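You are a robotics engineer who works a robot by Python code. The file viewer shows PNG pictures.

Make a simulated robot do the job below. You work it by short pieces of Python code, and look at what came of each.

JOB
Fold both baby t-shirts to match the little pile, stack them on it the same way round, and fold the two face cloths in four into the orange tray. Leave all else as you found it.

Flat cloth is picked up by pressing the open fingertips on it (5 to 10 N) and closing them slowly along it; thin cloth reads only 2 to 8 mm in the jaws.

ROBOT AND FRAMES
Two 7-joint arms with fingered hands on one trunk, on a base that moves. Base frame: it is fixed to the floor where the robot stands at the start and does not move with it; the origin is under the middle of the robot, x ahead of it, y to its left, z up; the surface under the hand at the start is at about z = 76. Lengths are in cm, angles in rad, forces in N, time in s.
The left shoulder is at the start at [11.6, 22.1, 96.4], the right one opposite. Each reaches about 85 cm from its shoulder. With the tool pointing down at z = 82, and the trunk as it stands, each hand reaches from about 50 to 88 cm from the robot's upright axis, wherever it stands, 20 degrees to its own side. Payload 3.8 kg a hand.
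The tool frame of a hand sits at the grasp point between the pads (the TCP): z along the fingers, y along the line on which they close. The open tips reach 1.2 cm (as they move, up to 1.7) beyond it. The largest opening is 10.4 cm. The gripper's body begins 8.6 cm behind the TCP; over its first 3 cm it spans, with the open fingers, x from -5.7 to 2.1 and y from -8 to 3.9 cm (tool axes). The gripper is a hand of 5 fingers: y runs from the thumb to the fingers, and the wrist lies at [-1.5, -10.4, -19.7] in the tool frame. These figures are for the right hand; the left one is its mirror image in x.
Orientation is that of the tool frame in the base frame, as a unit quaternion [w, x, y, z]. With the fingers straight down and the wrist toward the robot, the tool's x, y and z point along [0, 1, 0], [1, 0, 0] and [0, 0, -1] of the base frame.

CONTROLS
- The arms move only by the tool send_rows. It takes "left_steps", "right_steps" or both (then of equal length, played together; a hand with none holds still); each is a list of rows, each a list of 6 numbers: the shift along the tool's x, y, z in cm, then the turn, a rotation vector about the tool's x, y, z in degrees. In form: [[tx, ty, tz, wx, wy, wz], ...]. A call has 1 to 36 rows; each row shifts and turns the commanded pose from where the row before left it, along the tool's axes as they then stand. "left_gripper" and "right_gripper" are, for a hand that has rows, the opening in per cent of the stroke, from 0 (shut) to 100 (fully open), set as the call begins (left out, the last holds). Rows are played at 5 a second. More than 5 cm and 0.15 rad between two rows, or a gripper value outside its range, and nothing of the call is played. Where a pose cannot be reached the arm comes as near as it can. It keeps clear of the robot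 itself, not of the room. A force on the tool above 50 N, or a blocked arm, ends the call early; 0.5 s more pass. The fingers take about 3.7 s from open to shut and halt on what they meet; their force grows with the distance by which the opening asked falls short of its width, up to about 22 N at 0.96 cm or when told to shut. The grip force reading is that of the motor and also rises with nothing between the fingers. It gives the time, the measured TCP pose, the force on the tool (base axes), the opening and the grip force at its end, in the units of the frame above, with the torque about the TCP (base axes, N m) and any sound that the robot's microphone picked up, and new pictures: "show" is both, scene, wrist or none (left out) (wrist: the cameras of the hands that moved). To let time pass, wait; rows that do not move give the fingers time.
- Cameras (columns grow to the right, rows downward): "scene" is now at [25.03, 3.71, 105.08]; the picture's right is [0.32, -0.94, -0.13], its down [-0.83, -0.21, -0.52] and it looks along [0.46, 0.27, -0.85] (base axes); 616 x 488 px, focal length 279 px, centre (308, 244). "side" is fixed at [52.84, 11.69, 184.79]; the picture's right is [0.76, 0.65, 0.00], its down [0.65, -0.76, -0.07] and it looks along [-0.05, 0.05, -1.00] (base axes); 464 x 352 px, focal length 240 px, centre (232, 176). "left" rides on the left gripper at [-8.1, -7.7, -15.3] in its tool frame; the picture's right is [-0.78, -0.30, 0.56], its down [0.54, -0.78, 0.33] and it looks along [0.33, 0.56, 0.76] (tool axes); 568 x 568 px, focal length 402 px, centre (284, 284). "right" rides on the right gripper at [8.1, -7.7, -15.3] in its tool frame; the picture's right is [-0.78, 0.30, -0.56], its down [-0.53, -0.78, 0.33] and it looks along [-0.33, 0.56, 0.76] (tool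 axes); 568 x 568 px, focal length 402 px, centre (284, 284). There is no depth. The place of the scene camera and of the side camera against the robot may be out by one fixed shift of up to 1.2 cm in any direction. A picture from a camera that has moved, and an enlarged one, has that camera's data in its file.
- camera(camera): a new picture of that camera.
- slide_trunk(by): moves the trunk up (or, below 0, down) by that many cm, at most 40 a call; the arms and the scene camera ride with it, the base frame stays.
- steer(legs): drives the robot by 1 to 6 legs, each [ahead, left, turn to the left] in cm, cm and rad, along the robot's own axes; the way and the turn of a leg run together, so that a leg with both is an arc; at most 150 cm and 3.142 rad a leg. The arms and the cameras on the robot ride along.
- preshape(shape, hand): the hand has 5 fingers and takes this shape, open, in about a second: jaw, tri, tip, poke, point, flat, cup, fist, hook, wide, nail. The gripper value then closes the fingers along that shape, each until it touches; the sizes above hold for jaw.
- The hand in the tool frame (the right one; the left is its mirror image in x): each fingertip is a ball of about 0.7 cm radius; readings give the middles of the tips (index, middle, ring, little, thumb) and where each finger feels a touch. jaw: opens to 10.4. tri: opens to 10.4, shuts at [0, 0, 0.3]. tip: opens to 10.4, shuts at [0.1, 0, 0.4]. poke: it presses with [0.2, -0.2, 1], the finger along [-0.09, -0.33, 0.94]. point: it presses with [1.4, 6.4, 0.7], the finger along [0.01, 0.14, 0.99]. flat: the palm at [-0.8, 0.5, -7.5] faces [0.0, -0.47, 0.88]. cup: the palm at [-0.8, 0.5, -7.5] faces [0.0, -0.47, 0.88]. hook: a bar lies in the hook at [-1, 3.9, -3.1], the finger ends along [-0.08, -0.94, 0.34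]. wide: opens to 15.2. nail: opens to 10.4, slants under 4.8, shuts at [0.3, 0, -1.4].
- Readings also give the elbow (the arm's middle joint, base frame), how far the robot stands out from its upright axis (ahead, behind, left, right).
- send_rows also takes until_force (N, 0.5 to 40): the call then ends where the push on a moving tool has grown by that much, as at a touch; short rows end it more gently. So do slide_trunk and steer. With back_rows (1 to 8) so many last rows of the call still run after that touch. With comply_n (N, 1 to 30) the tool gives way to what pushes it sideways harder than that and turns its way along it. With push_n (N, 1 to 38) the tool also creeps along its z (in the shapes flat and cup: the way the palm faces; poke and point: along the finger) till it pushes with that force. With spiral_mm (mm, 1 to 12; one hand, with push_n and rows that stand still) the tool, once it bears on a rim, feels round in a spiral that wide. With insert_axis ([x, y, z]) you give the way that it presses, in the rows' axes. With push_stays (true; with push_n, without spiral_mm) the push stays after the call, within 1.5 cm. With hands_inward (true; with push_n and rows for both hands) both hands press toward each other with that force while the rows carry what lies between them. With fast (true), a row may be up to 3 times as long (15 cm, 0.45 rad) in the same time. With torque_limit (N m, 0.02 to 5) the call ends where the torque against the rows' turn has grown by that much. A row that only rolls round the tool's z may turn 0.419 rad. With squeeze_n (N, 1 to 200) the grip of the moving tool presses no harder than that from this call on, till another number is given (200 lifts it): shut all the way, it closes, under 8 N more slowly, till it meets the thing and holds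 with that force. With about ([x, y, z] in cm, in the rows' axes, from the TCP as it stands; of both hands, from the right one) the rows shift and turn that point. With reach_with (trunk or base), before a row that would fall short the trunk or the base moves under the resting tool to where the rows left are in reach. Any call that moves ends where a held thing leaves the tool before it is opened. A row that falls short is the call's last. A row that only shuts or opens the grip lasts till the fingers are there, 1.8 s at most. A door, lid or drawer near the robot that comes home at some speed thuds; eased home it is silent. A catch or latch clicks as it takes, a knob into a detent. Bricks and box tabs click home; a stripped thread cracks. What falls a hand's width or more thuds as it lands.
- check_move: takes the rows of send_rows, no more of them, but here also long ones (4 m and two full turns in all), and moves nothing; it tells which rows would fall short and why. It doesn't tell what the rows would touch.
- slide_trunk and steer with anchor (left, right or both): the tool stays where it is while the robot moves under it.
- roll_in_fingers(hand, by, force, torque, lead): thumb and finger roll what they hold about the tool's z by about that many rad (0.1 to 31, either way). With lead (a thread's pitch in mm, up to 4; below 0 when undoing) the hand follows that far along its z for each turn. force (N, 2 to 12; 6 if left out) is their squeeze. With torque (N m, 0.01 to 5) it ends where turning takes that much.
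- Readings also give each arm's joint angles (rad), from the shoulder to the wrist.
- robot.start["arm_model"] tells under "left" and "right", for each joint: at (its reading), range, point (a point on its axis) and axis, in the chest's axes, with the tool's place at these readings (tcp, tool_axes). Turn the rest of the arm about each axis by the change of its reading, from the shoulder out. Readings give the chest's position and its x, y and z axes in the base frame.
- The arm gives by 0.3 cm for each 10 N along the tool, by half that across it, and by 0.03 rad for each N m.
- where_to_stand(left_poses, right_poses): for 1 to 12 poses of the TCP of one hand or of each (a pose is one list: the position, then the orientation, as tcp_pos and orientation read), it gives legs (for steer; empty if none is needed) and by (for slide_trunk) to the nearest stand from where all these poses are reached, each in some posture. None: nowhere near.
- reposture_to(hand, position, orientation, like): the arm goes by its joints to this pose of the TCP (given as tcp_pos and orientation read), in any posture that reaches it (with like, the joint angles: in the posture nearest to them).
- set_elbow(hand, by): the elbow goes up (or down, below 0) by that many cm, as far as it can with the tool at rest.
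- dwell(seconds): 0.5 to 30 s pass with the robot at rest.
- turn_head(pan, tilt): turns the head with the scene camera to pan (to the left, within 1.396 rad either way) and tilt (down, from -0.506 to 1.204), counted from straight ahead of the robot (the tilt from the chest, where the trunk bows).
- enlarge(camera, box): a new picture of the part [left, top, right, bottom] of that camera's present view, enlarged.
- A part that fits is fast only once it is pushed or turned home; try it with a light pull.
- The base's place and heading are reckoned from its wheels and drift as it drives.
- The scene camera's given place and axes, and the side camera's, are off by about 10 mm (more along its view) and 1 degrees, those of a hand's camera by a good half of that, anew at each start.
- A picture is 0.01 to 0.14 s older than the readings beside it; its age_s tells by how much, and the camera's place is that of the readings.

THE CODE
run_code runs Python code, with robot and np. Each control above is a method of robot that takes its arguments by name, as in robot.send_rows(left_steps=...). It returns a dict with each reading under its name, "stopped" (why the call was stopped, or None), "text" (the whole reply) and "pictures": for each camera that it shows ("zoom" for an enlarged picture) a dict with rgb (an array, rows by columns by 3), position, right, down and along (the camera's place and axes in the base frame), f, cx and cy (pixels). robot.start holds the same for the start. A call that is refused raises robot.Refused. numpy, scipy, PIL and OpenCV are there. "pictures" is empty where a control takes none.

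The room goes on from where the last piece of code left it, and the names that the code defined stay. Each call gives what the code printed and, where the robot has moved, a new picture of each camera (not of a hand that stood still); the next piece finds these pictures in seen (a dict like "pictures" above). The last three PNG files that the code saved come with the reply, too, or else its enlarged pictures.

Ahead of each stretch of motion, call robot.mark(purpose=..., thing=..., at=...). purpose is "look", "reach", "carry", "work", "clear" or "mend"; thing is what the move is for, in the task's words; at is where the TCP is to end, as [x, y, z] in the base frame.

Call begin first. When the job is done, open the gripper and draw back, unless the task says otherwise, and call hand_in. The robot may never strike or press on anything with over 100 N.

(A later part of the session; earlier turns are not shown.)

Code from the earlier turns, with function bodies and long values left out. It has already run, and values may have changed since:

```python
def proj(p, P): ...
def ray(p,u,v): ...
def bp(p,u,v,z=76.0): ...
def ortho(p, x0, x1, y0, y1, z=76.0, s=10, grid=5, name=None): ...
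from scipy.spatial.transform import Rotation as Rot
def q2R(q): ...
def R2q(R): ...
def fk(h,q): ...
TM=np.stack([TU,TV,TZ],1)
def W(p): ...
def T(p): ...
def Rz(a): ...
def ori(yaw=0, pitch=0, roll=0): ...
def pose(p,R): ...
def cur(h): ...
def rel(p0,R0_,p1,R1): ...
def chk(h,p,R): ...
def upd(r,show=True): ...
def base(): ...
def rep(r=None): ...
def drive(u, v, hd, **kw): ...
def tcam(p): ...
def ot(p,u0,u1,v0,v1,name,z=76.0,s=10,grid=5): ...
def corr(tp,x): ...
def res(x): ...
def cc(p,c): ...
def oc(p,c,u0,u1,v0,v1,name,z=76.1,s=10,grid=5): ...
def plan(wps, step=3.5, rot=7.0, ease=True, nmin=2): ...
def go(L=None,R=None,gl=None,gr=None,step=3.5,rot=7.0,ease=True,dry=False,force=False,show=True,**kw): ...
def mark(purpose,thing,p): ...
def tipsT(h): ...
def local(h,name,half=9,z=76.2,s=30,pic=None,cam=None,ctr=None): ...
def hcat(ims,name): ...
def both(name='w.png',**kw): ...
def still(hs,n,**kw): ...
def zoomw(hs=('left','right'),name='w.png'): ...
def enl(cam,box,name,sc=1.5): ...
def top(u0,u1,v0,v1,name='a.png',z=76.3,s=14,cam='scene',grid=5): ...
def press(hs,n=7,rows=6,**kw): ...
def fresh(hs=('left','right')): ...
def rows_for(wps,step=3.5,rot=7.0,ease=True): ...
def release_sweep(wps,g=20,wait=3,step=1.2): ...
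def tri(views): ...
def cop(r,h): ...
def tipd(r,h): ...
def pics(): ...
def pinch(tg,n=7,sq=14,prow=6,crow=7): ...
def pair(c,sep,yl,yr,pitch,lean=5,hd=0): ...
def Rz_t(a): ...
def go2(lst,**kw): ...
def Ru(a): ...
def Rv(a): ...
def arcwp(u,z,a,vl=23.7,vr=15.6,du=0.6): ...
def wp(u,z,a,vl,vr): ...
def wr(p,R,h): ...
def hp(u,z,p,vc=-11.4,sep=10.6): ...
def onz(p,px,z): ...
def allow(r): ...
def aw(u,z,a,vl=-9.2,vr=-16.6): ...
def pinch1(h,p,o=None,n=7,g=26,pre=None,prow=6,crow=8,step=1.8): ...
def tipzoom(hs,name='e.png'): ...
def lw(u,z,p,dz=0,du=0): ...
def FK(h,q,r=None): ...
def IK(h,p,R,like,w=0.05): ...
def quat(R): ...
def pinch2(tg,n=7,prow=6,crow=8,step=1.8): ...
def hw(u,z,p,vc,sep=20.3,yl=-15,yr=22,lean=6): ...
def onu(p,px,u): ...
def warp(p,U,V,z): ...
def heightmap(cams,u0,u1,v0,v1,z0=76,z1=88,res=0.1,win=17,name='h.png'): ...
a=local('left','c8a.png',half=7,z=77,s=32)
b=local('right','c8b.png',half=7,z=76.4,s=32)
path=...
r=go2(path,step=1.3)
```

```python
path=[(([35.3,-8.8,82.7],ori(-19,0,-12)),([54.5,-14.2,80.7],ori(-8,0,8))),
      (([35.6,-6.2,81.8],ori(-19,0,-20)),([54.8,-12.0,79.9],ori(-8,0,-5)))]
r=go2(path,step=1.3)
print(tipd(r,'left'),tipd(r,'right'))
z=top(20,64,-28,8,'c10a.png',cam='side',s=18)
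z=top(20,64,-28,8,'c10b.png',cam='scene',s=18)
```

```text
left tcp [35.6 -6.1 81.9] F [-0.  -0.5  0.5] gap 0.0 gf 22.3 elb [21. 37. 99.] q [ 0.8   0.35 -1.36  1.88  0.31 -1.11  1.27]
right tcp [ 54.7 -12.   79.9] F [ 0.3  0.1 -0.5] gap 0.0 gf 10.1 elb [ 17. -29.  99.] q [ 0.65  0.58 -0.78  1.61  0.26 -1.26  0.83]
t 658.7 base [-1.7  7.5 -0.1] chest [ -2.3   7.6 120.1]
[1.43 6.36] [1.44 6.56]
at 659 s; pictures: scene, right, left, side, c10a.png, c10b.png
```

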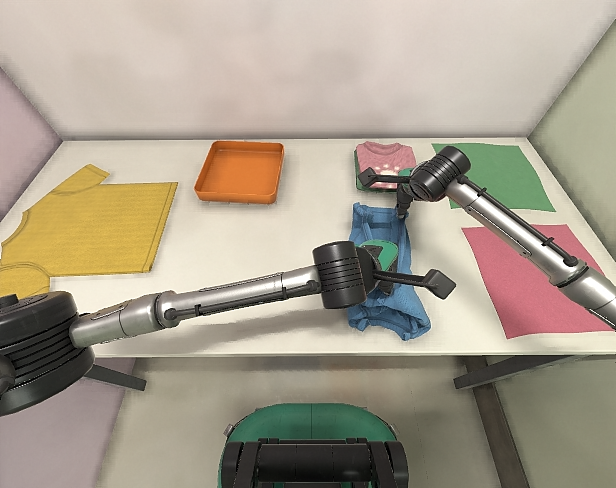

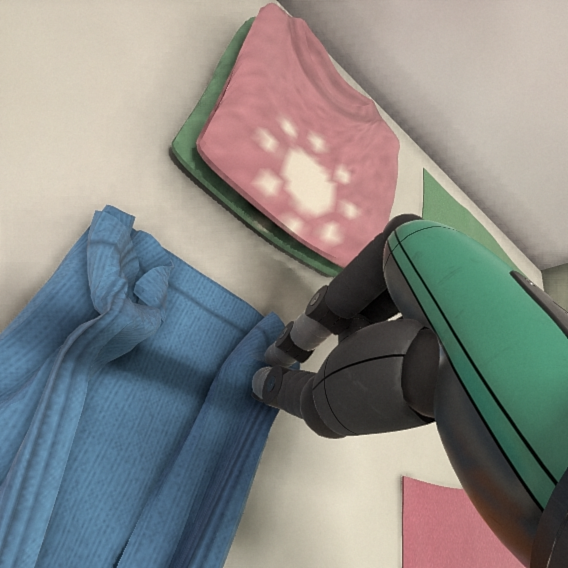

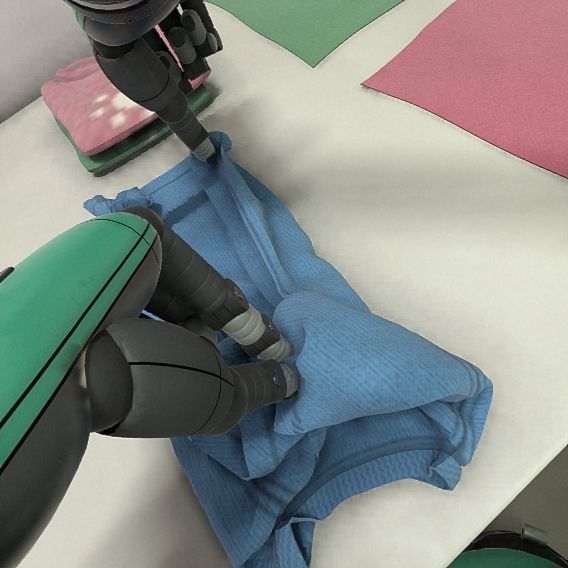

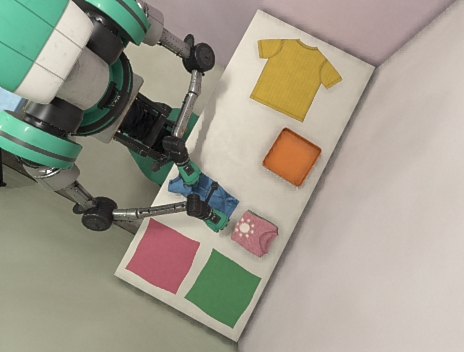

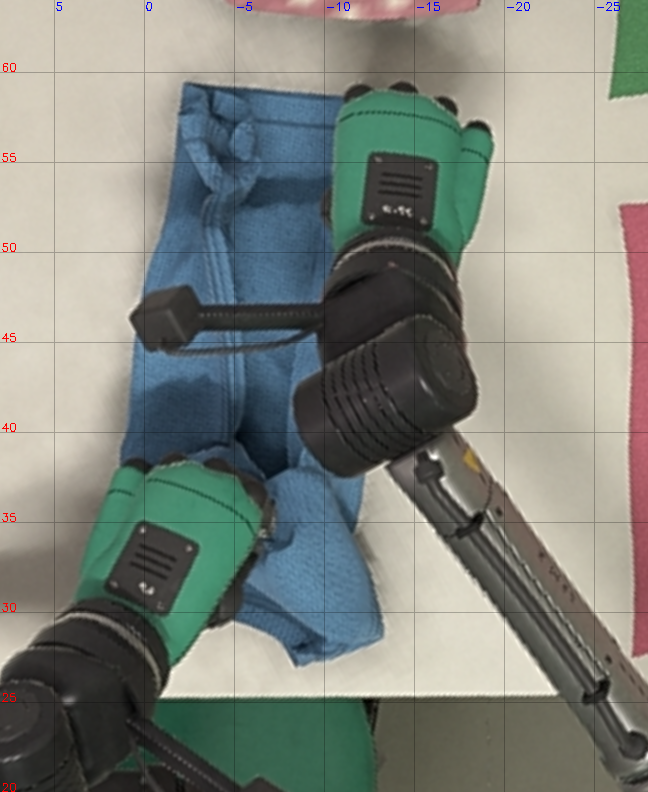

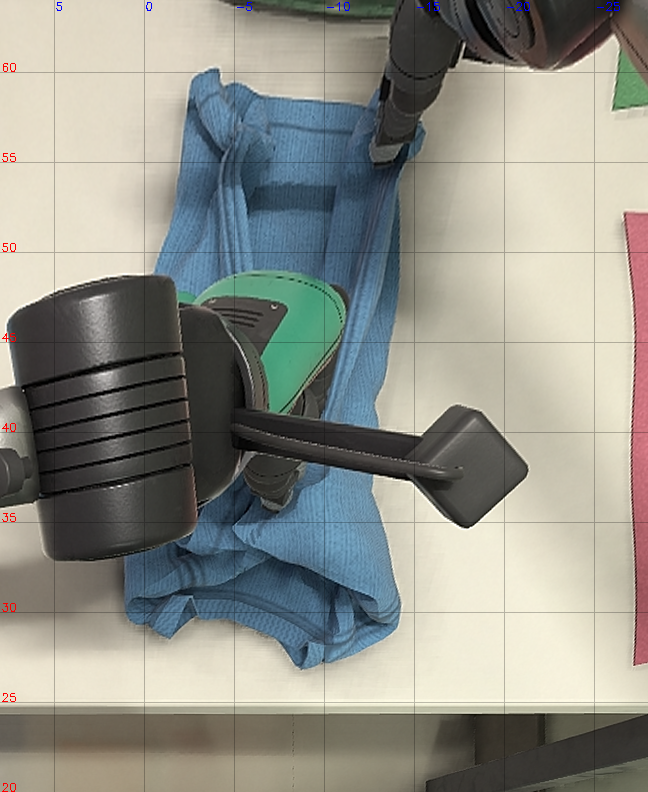

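```python
path=[(([35.7,-5.7,80.2],ori(-19,0,-22)),([54.8,-11.3,78.5],ori(-8,0,-8)))]
r=go2(path,step=1.0,show=False)
mark('clear','blue baby t-shirt: right flap',[46,4,88])
r=release_sweep({'left':[([35.8,-4.4,81.0],ori(-19,0,-22)),([37,-1,85],ori(-22,0,-20)),([46,5,87],ori(-30,0,-18))],
                 'right':[([54.8,-11.3,78.55],ori(-6,0,-6)),([54.7,-11.4,78.6],ori(0,0,0)),([54.6,-11.6,78.6],ori(12,0,10))]},g=32,wait=4,step=2.2)
z=top(20,64,-28,8,'c11a.png',cam='side',s=18)
z=top(20,64,-28,8,'c11b.png',cam='scene',s=18)
```

```text
left tcp [46.  5. 87.] F [ 0.  -0.3  0.6] gap 3.31 gf 0.1 elb [ 23.  44. 106.] q [ 1.05  0.62 -1.26  1.79  0.94 -0.9   0.71]
right tcp [ 54.6 -11.5  78.6] F [ 0.2  0.3 -0.5] gap 3.42 gf 0.1 elb [ 16. -32. 101.] q [ 0.62  0.7  -0.73  1.51  0.82 -0.88  0.35]
t 664.2 base [-1.7  7.5 -0.1] chest [ -2.3   7.6 120.1]
at 664 s; pictures: scene, right, left, side, c11a.png, c11b.png
```

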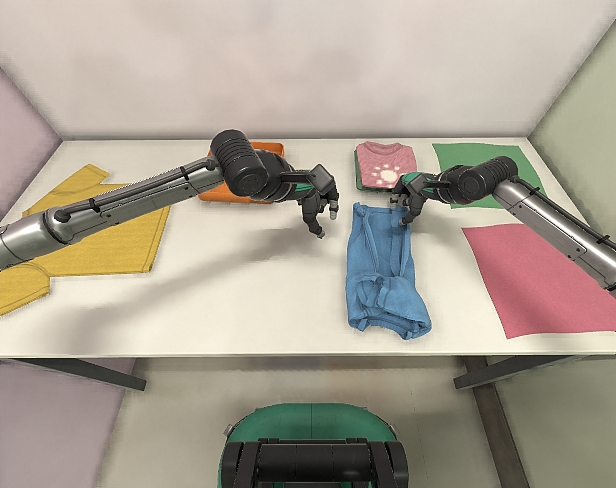

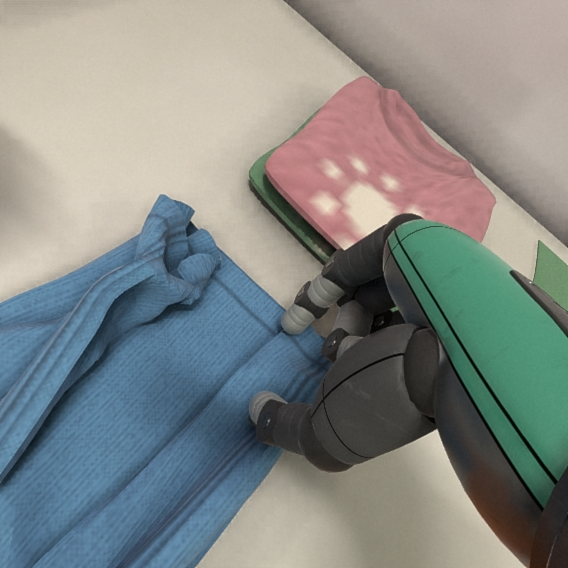

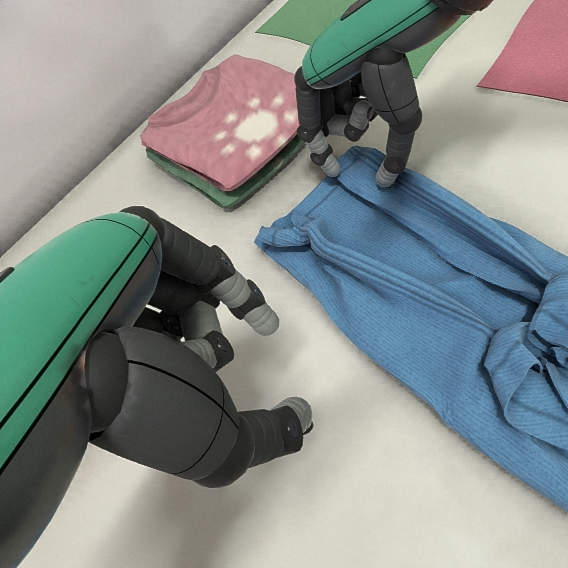

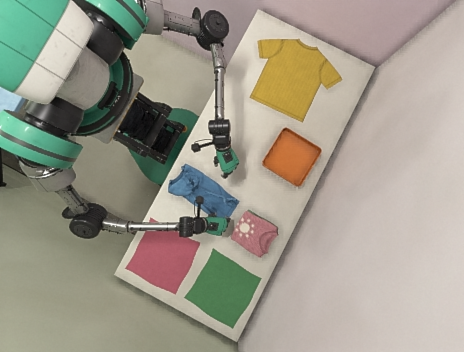

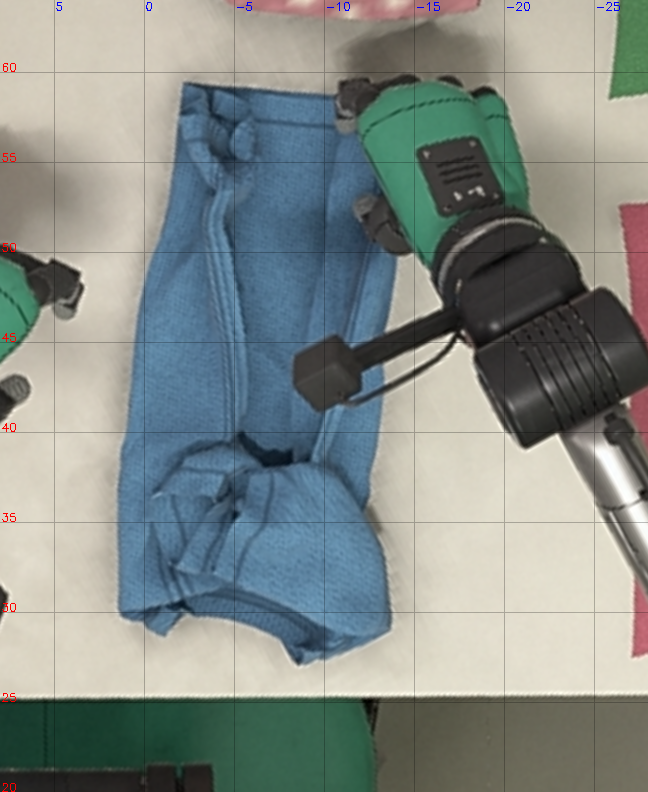

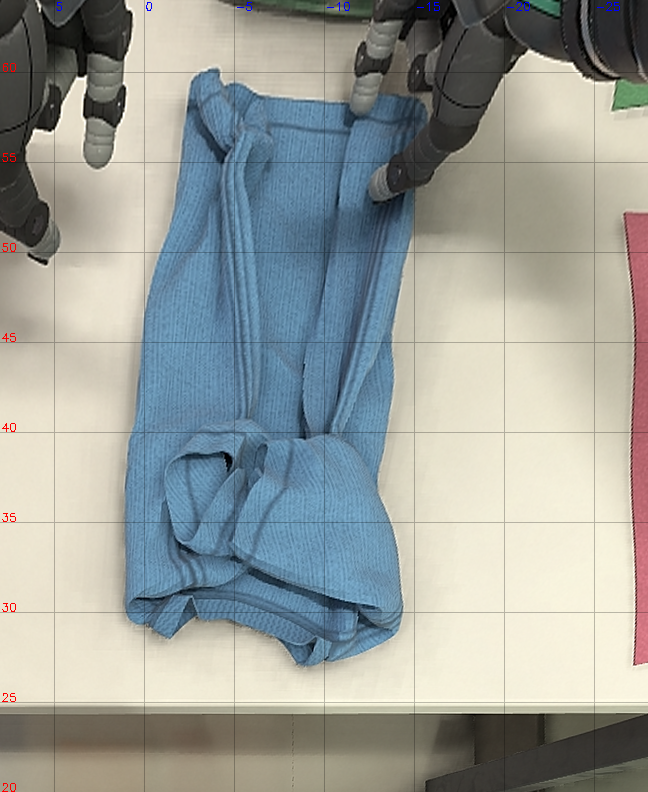

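```python
mark('reach','blue baby t-shirt: hem end of the strip',[52.3,-2.6,78])
path=[(([50.5,0,83.5],ori(-24,0,-16)),([54.5,-12.0,79.0],ori(10,0,12))),
      (([52.2,-2.4,79.8],ori(-20,0,-15)),([54.4,-12.6,78.9],ori(8,0,13)))]
r=go2(path,step=2,gl=32,gr=32)
print(allow(r))
fresh()
a=local('left','c12a.png',half=8,z=77,s=32); b=local('right','c12b.png',half=8,z=77,s=32); hcat([a,b],'c12.png')
```

```text
left tcp [52.2 -2.4 79.8] F [ 0.1 -0.1  0.5] gap 3.31 gf 0.0 elb [ 25.  34. 103.] q [ 1.01  0.24 -1.31  1.31  0.66 -0.84  0.88]
right tcp [ 54.4 -12.7  78.9] F [-0.1  0.1 -0.6] gap 3.42 gf 0.0 elb [ 15. -33. 101.] q [ 0.58  0.74 -0.69  1.54  0.82 -0.86  0.42]
t 666.2 base [-1.7  7.5 -0.1] chest [ -2.3   7.6 120.1]
['left : [1.222, -1.396]', 'right : [2.269, -1.571]']
at 666 s; pictures: scene, right, left, side, c12a.png, c12b.png, c12.png
```

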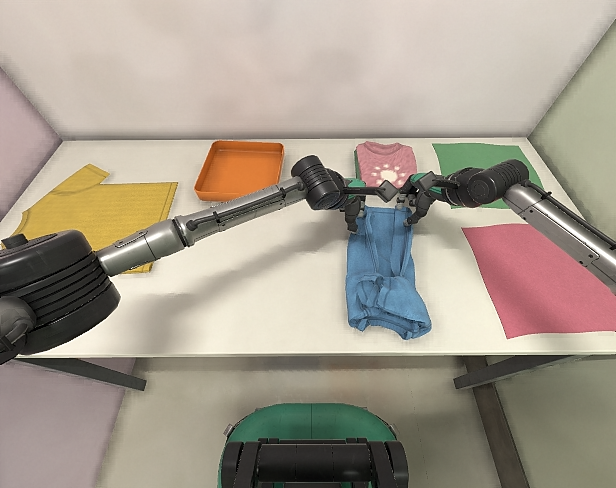

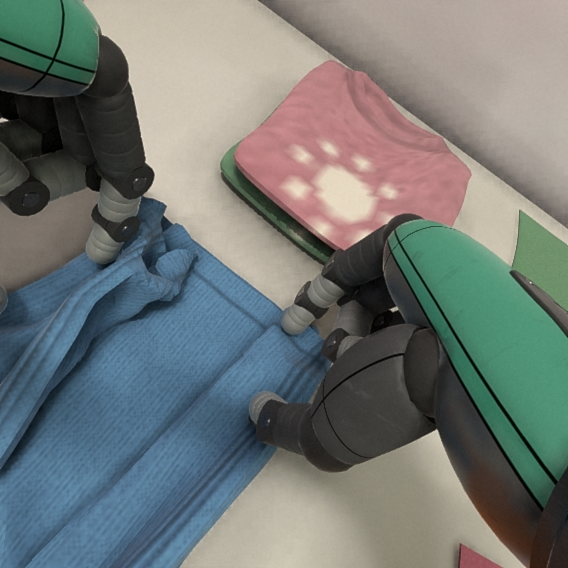

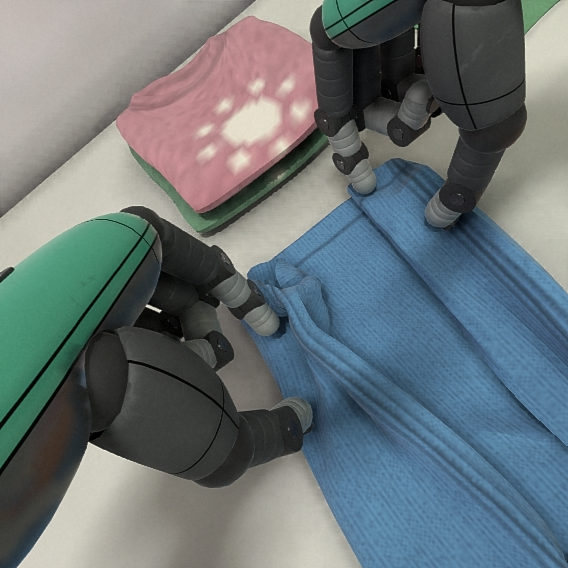

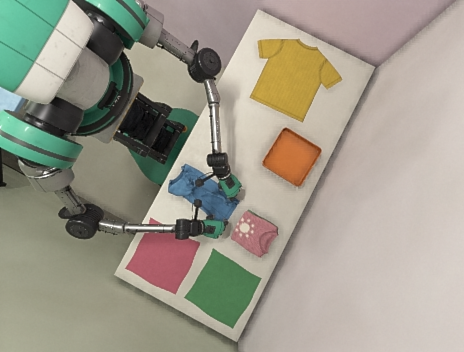

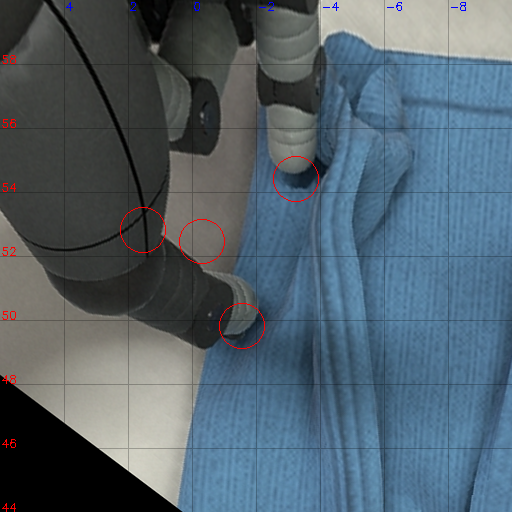

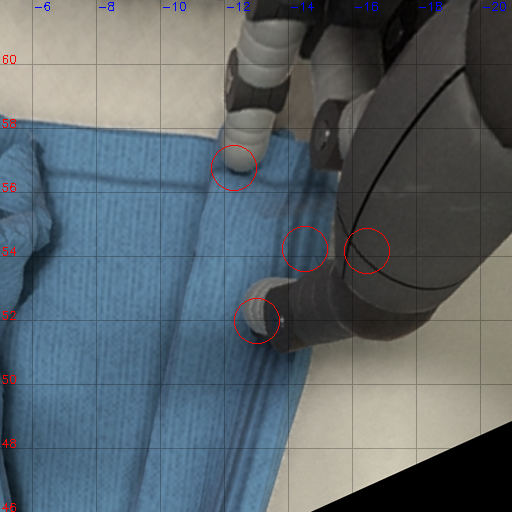

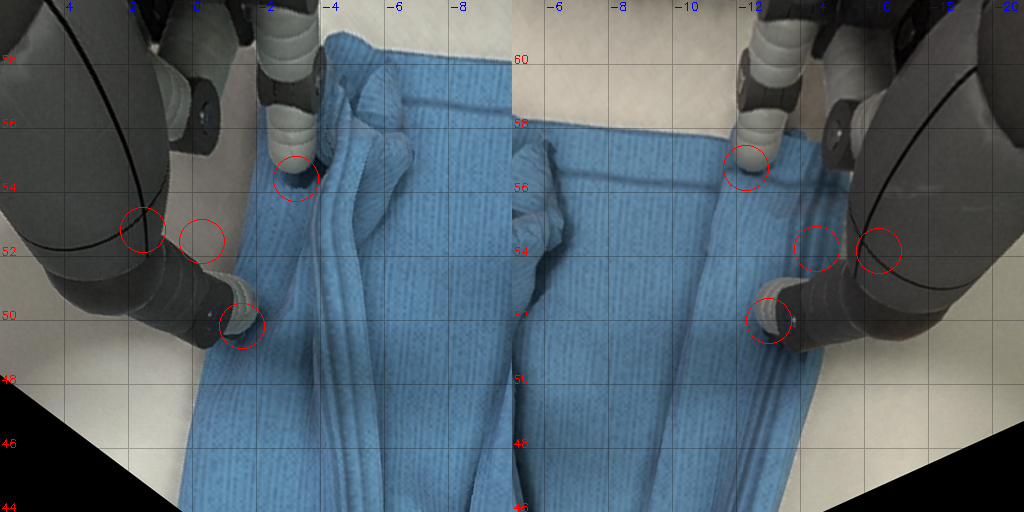

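```python
r=pinch2({'left':[([52.1,-2.55,78.4],None)],'right':[([54.2,-13.05,78.5],None)]},n=7,prow=5,crow=9)
fresh()
a=local('left','c13a.png',half=8,z=77,s=32); b=local('right','c13b.png',half=8,z=77,s=32); hcat([a,b],'c13.png')
```

```text
['left : [0.524, -1.396]', 'right : [2.269, -1.571]']
left pressed [52.  -2.9 77.6] [2.2, -0.3, 5.3] 3.53
right pressed [ 54.2 -12.7  77.4] [-0.6, -0.6, 6.7] 3.29
left shut d [1.59 6.43] gap 0.0 gf 22.2 [52.  -3.  77.6] 672.5
right shut d [1.66 6.51] gap 0.0 gf 22.2 [ 54.2 -12.6  77.5] 672.5
at 673 s; pictures: scene, right, left, side, c13a.png, c13b.png, c13.png
```

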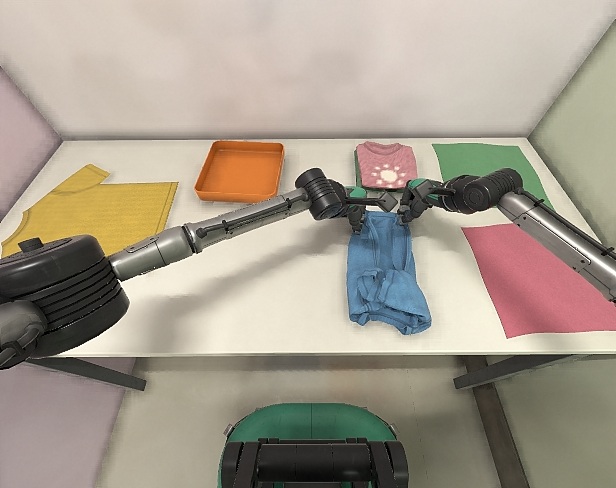

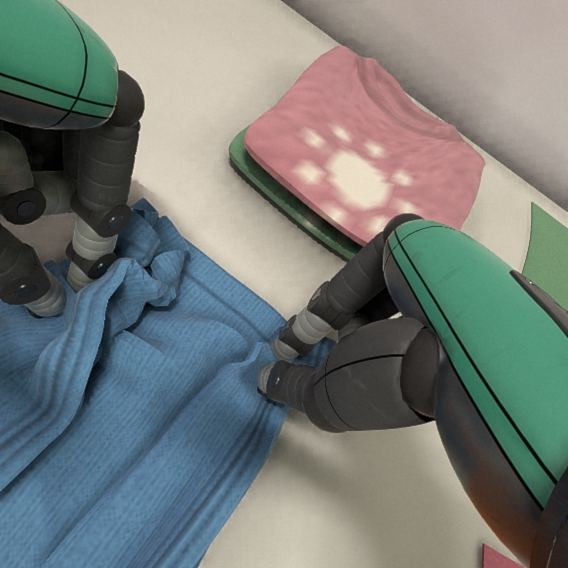

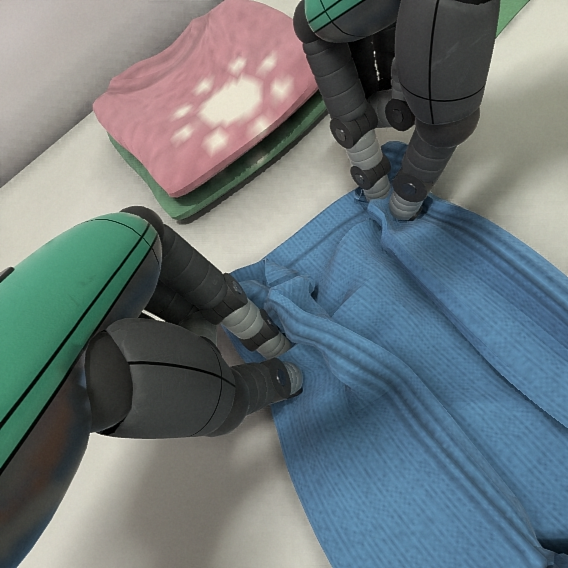

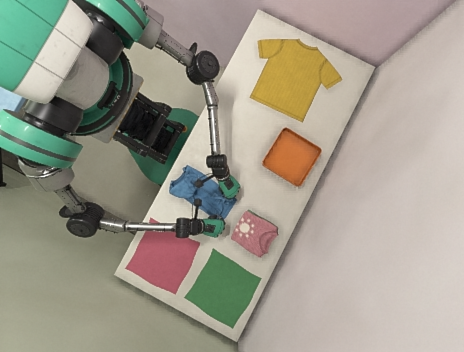

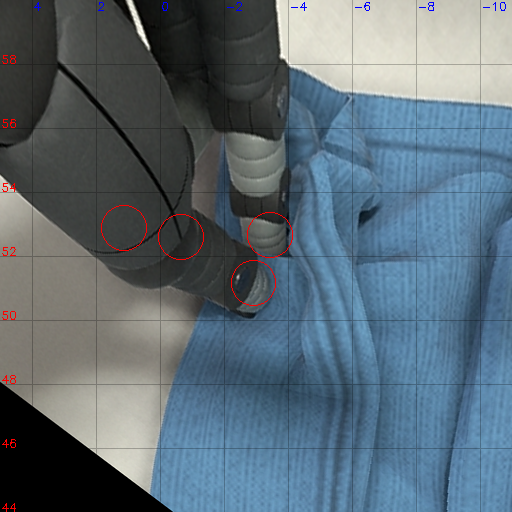

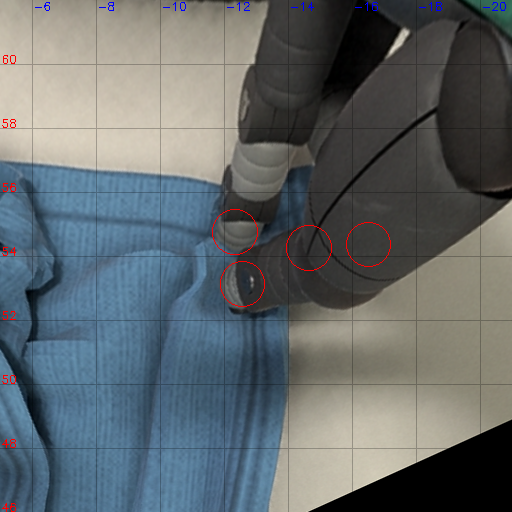

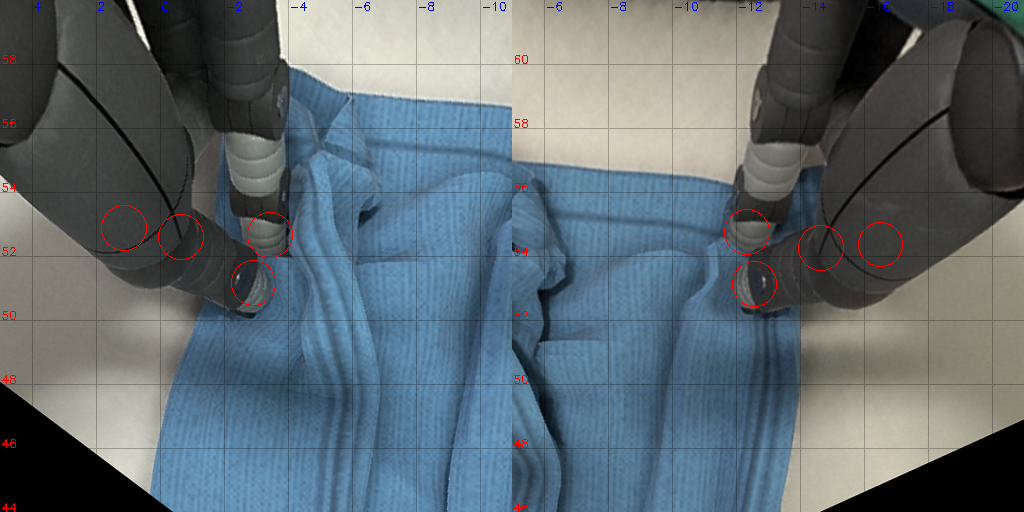

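```python
mark('carry','blue baby t-shirt: hem onto the pile',[71,-7,82.5])
PL0,RL0=cur('left'); PR0,RR0=cur('right'); C0=(PL0+PR0)/2
def pair(u,v,z,yaw=0,pitch=0,spread=0):
    A=Rz(yaw); out=[]
    for P,R,s in ((PL0,RL0,1),(PR0,RR0,-1)):
        d=A@(P-C0)+np.array([0,s*spread/2,0]); d[2]=0
        out.append((np.array([u,v,z])+d, TM@Rot.from_euler('y',-pitch,degrees=True).as_matrix()@A@TM.T@R))
    return tuple(out)
print(C0)
r=go2([pair(53.3,-7.8,80.5,0,3),pair(55,-8.0,86,3,14)],step=1.4)
print(tipd(r,'left'),tipd(r,'right'))
z=top(20,64,-28,8,'c14a.png',cam='scene',s=18)
```

```text
[53.0998492  -7.76538893 77.56      ]
left tcp [53.7 -3.2 85.6] F [ 0.  -0.4  0.3] gap 0.0 gf 22.2 elb [ 25.  35. 103.] q [ 1.02  0.28 -1.31  1.5   0.31 -0.9   1.1 ]
right tcp [ 56.3 -12.8  85.5] F [-0.3  0.5 -0.7] gap 0.0 gf 22.2 elb [ 13. -35. 102.] q [ 0.54  0.82 -0.62  1.7   0.75 -0.74  0.42]
t 674.6 base [-1.7  7.5 -0.1] chest [ -2.2   7.6 120.1]
[1.46 6.39] [1.66 6.51]
at 675 s; pictures: scene, right, left, side, c14a.png
```

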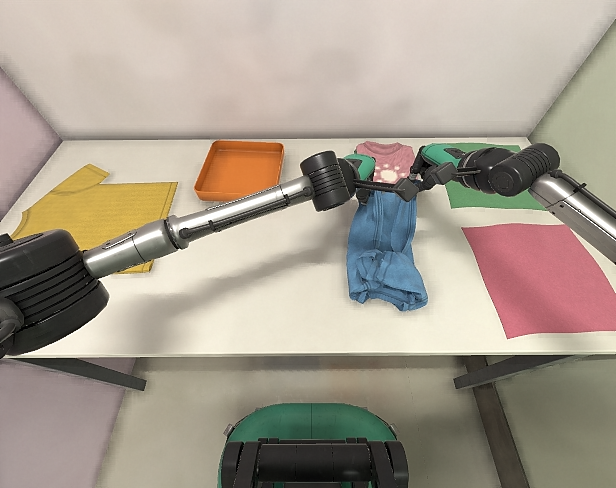

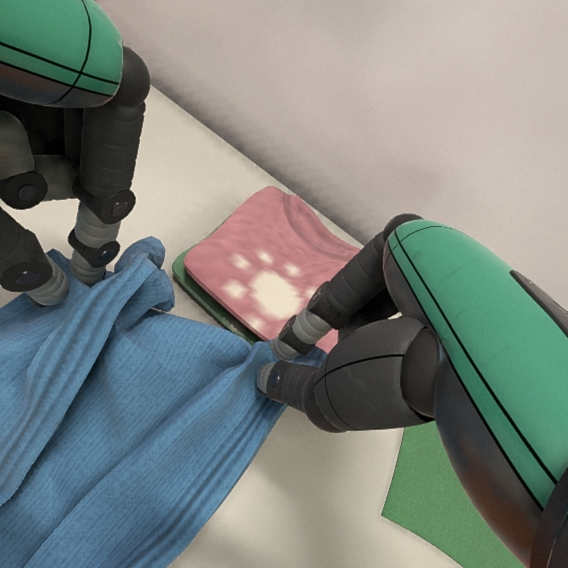

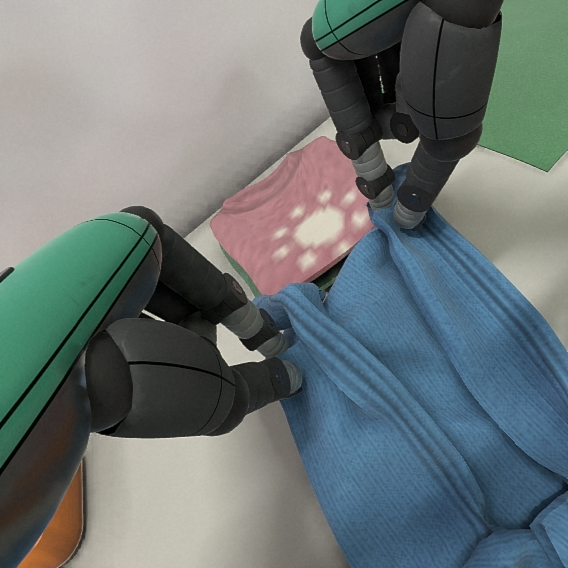

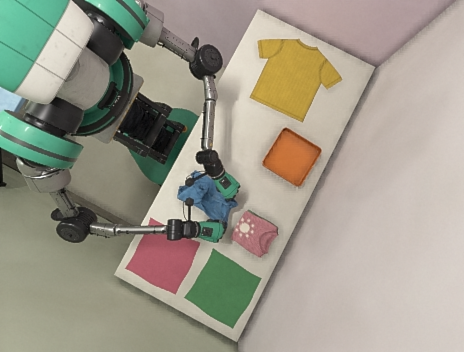

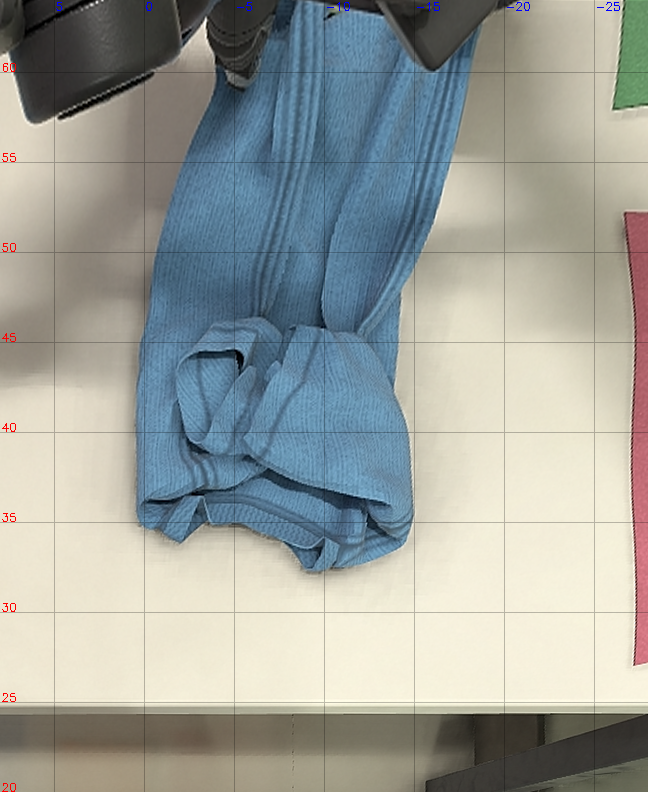

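```python
r=drive(8.7,3.0,0)
print(r['stopped'],tipd(r,'left'),tipd(r,'right'))
fresh()
z=top(36,88,-30,8,'c15a.png',cam='side',s=16)
z=top(36,88,-30,8,'c15b.png',cam='scene',s=16)
```

```text
left tcp [63.9 -7.7 85.6] F [ 0.1 -0.6  0.4] gap 0.0 gf 21.7 elb [ 35.  30. 103.] q [ 1.02  0.28 -1.3   1.5   0.31 -0.9   1.1 ]
right tcp [ 66.5 -17.3  85.3] F [-0.3  0.6 -0.5] gap 0.0 gf 21.8 elb [ 23. -39. 102.] q [ 0.53  0.82 -0.62  1.7   0.74 -0.73  0.42]
t 676.6 base [8.5 3.2 0.1] chest [  8.    3.  120.1]
None [1.46 6.39] [1.66 6.51]
at 677 s; pictures: scene, right, left, side, c15a.png, c15b.png
```

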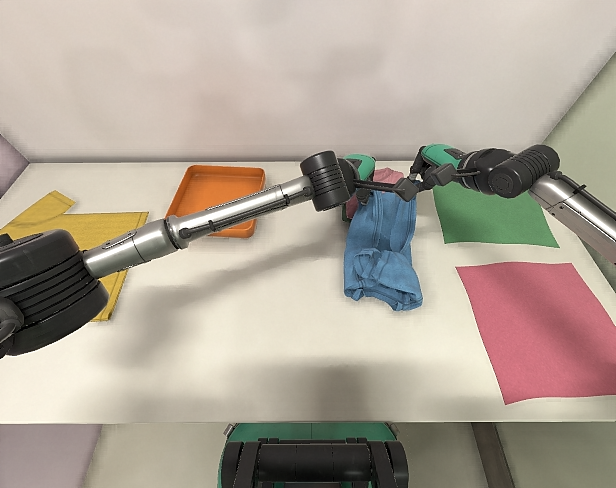

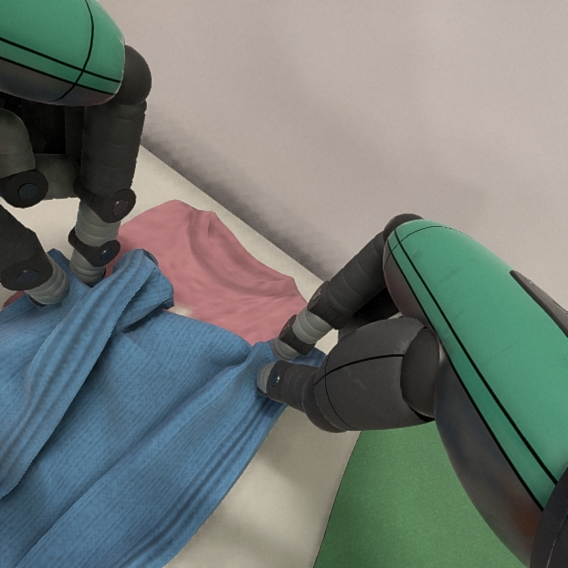

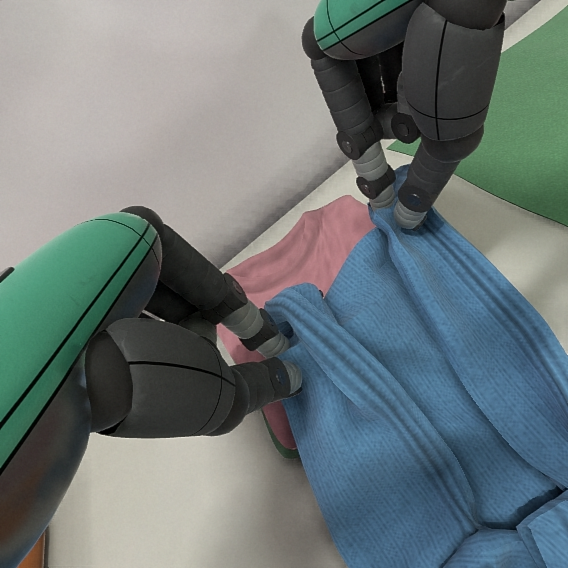

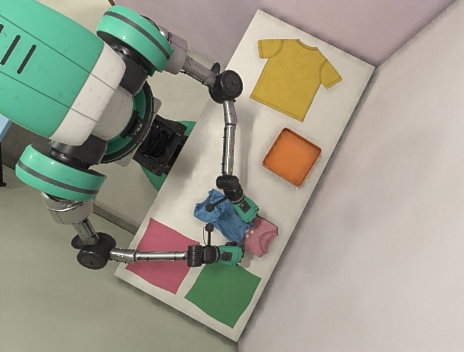

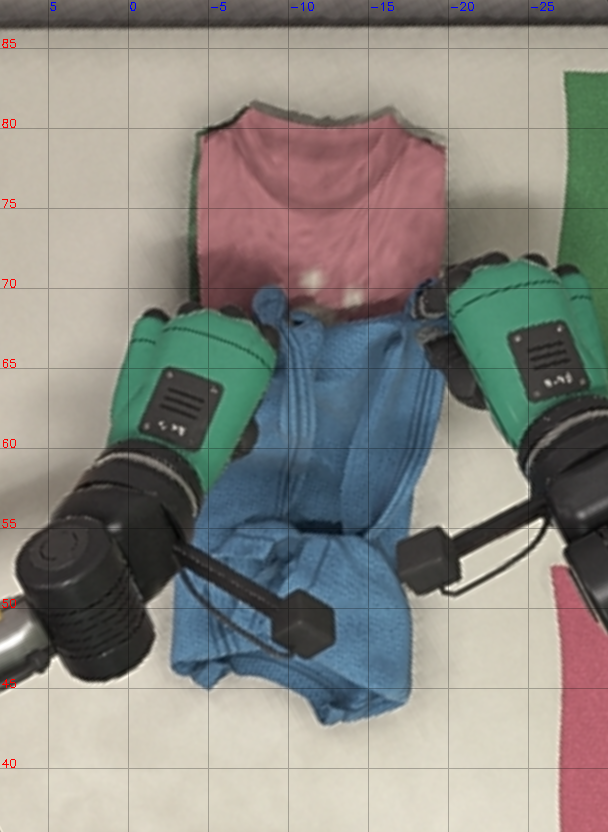

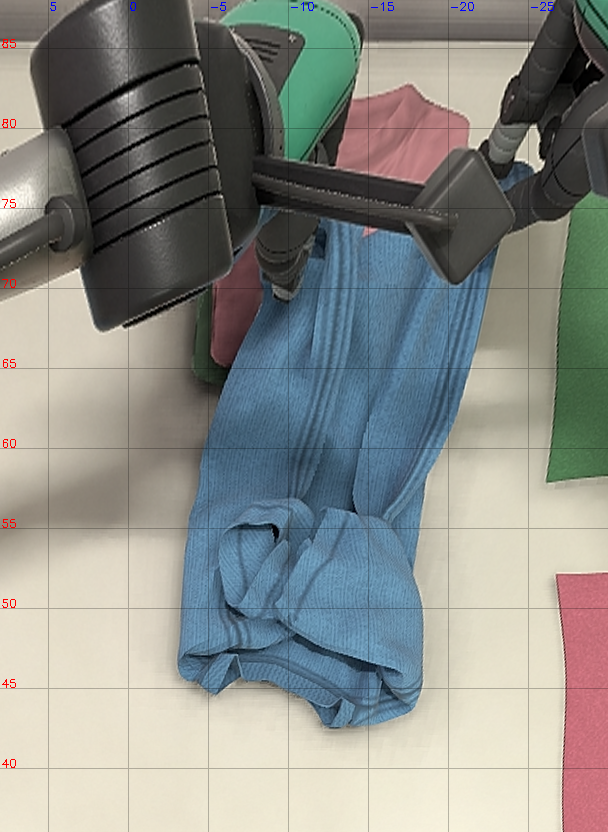

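```python
r=go2([pair(70,-12.3,85.6,4,18),pair(73,-11.6,84.8,5,20),pair(71.6,-11.3,82.3,5,10)],step=1.5)
print(tipd(r,'left'),tipd(r,'right'))
z=top(40,88,-30,8,'c16a.png',cam='side',s=16,z=79)
z=top(40,88,-30,8,'c16b.png',cam='scene',s=16,z=79)
```

```text
left tcp [70.  -6.6 82.4] F [ 0.6 -0.6  1.3] gap 0.0 gf 22.1 elb [ 37.  27. 104.] q [ 1.09  0.16 -1.31  1.13  0.5  -0.72  0.96]
right tcp [ 73.1 -16.   82.4] F [0.  0.6 0.1] gap 0.0 gf 21.9 elb [ 30. -34. 102.] q [ 0.78  0.6  -0.73  1.28  0.91 -0.72  0.16]
t 678.9 base [8.5 3.2 0.1] chest [  7.9   3.1 120. ]
[1.46 6.39] [1.66 6.51]
at 679 s; pictures: scene, right, left, side, c16a.png, c16b.png
```

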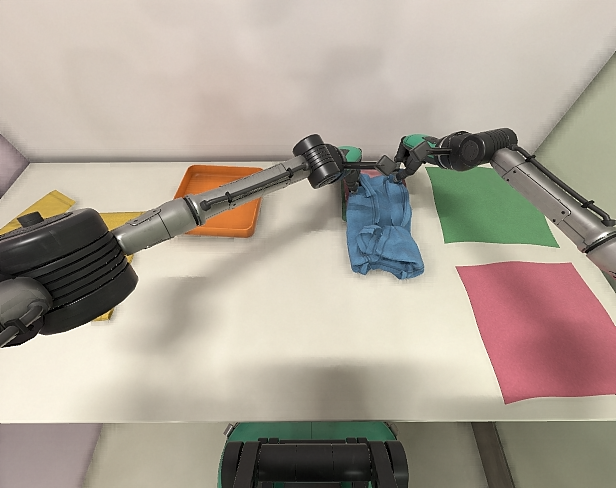

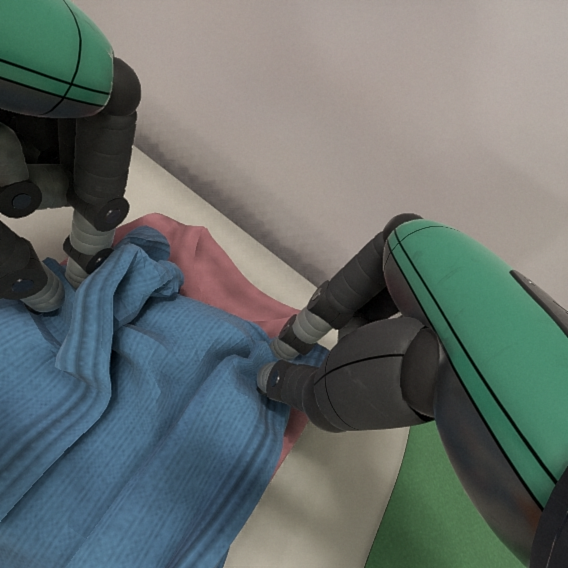

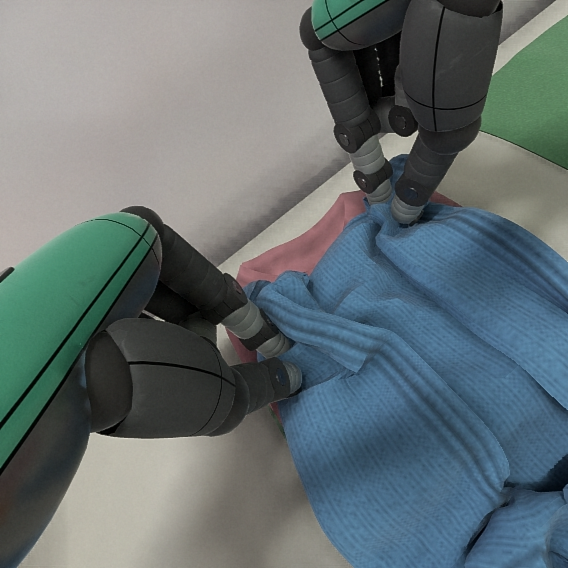

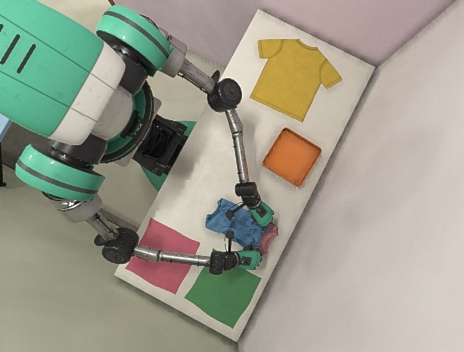

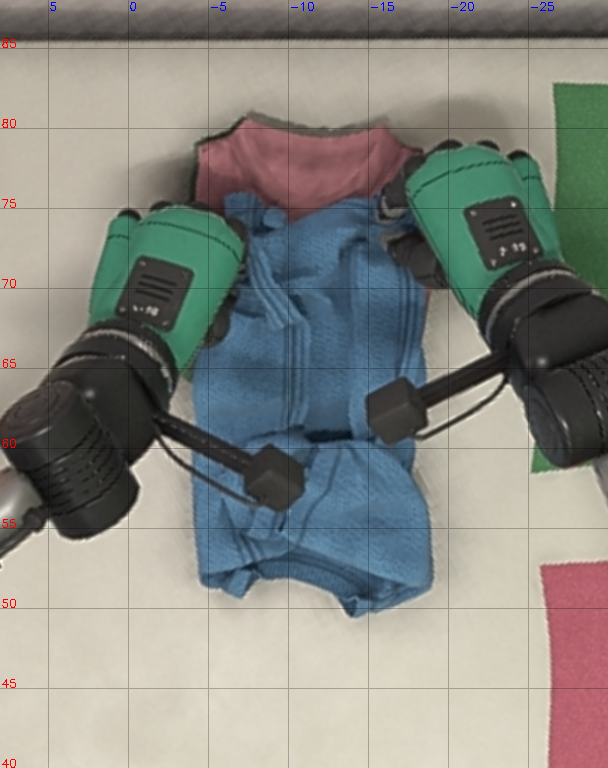

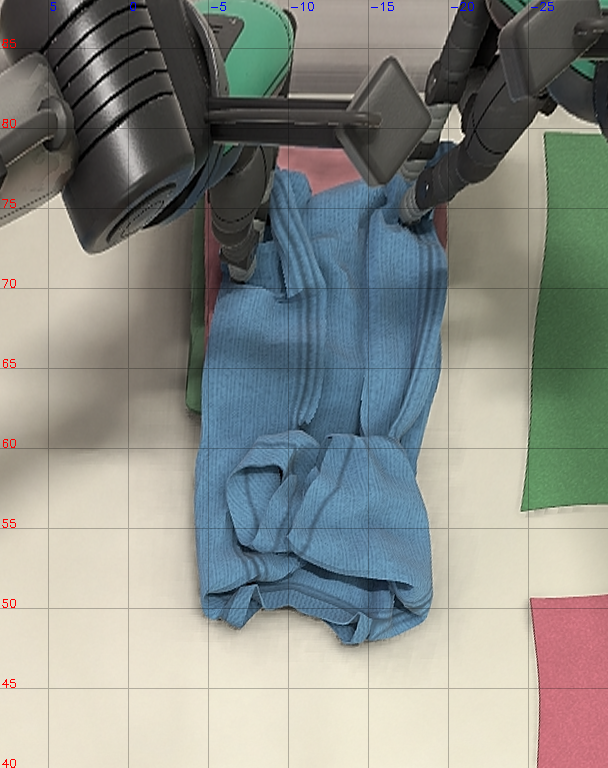

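```python
mark('clear','blue baby t-shirt: hem',[58,-5,87])
pl,Rl=cur('left'); pr,Rr=cur('right')
r=release_sweep({'left':[(pl+[-0.2,0.2,0.6],None),([66,-5,87],ori(-18,8,-15)),([56,-4,85],ori(-18,0,-14))],
                 'right':[(pr+[-0.2,-0.2,0.6],None),([68,-17.5,87],ori(14,8,13)),([56,-19,85],ori(14,0,13))]},g=32,wait=4,step=2.5)
z=top(40,88,-30,8,'c17a.png',cam='side',s=16,z=79)
z=top(44,62,-24,0,'c17b.png',cam='scene',s=32,z=77,grid=2)
```

```text
left tcp [56.  -3.9 85. ] F [ 0.1 -0.1  0.3] gap 3.37 gf 0.0 elb [ 34.  35. 104.] q [ 1.01  0.44 -1.31  1.76  0.56 -1.07  1.09]
right tcp [ 55.9 -19.   85. ] F [ 0.2  0.3 -0.2] gap 3.37 gf 0.0 elb [ 19. -44. 106.] q [ 0.43  1.09 -0.62  1.96  0.99 -0.86  0.48]
t 682.9 base [8.5 3.2 0.1] chest [  7.8   3.1 120. ]
at 683 s; pictures: scene, right, left, side, c17a.png, c17b.png
```

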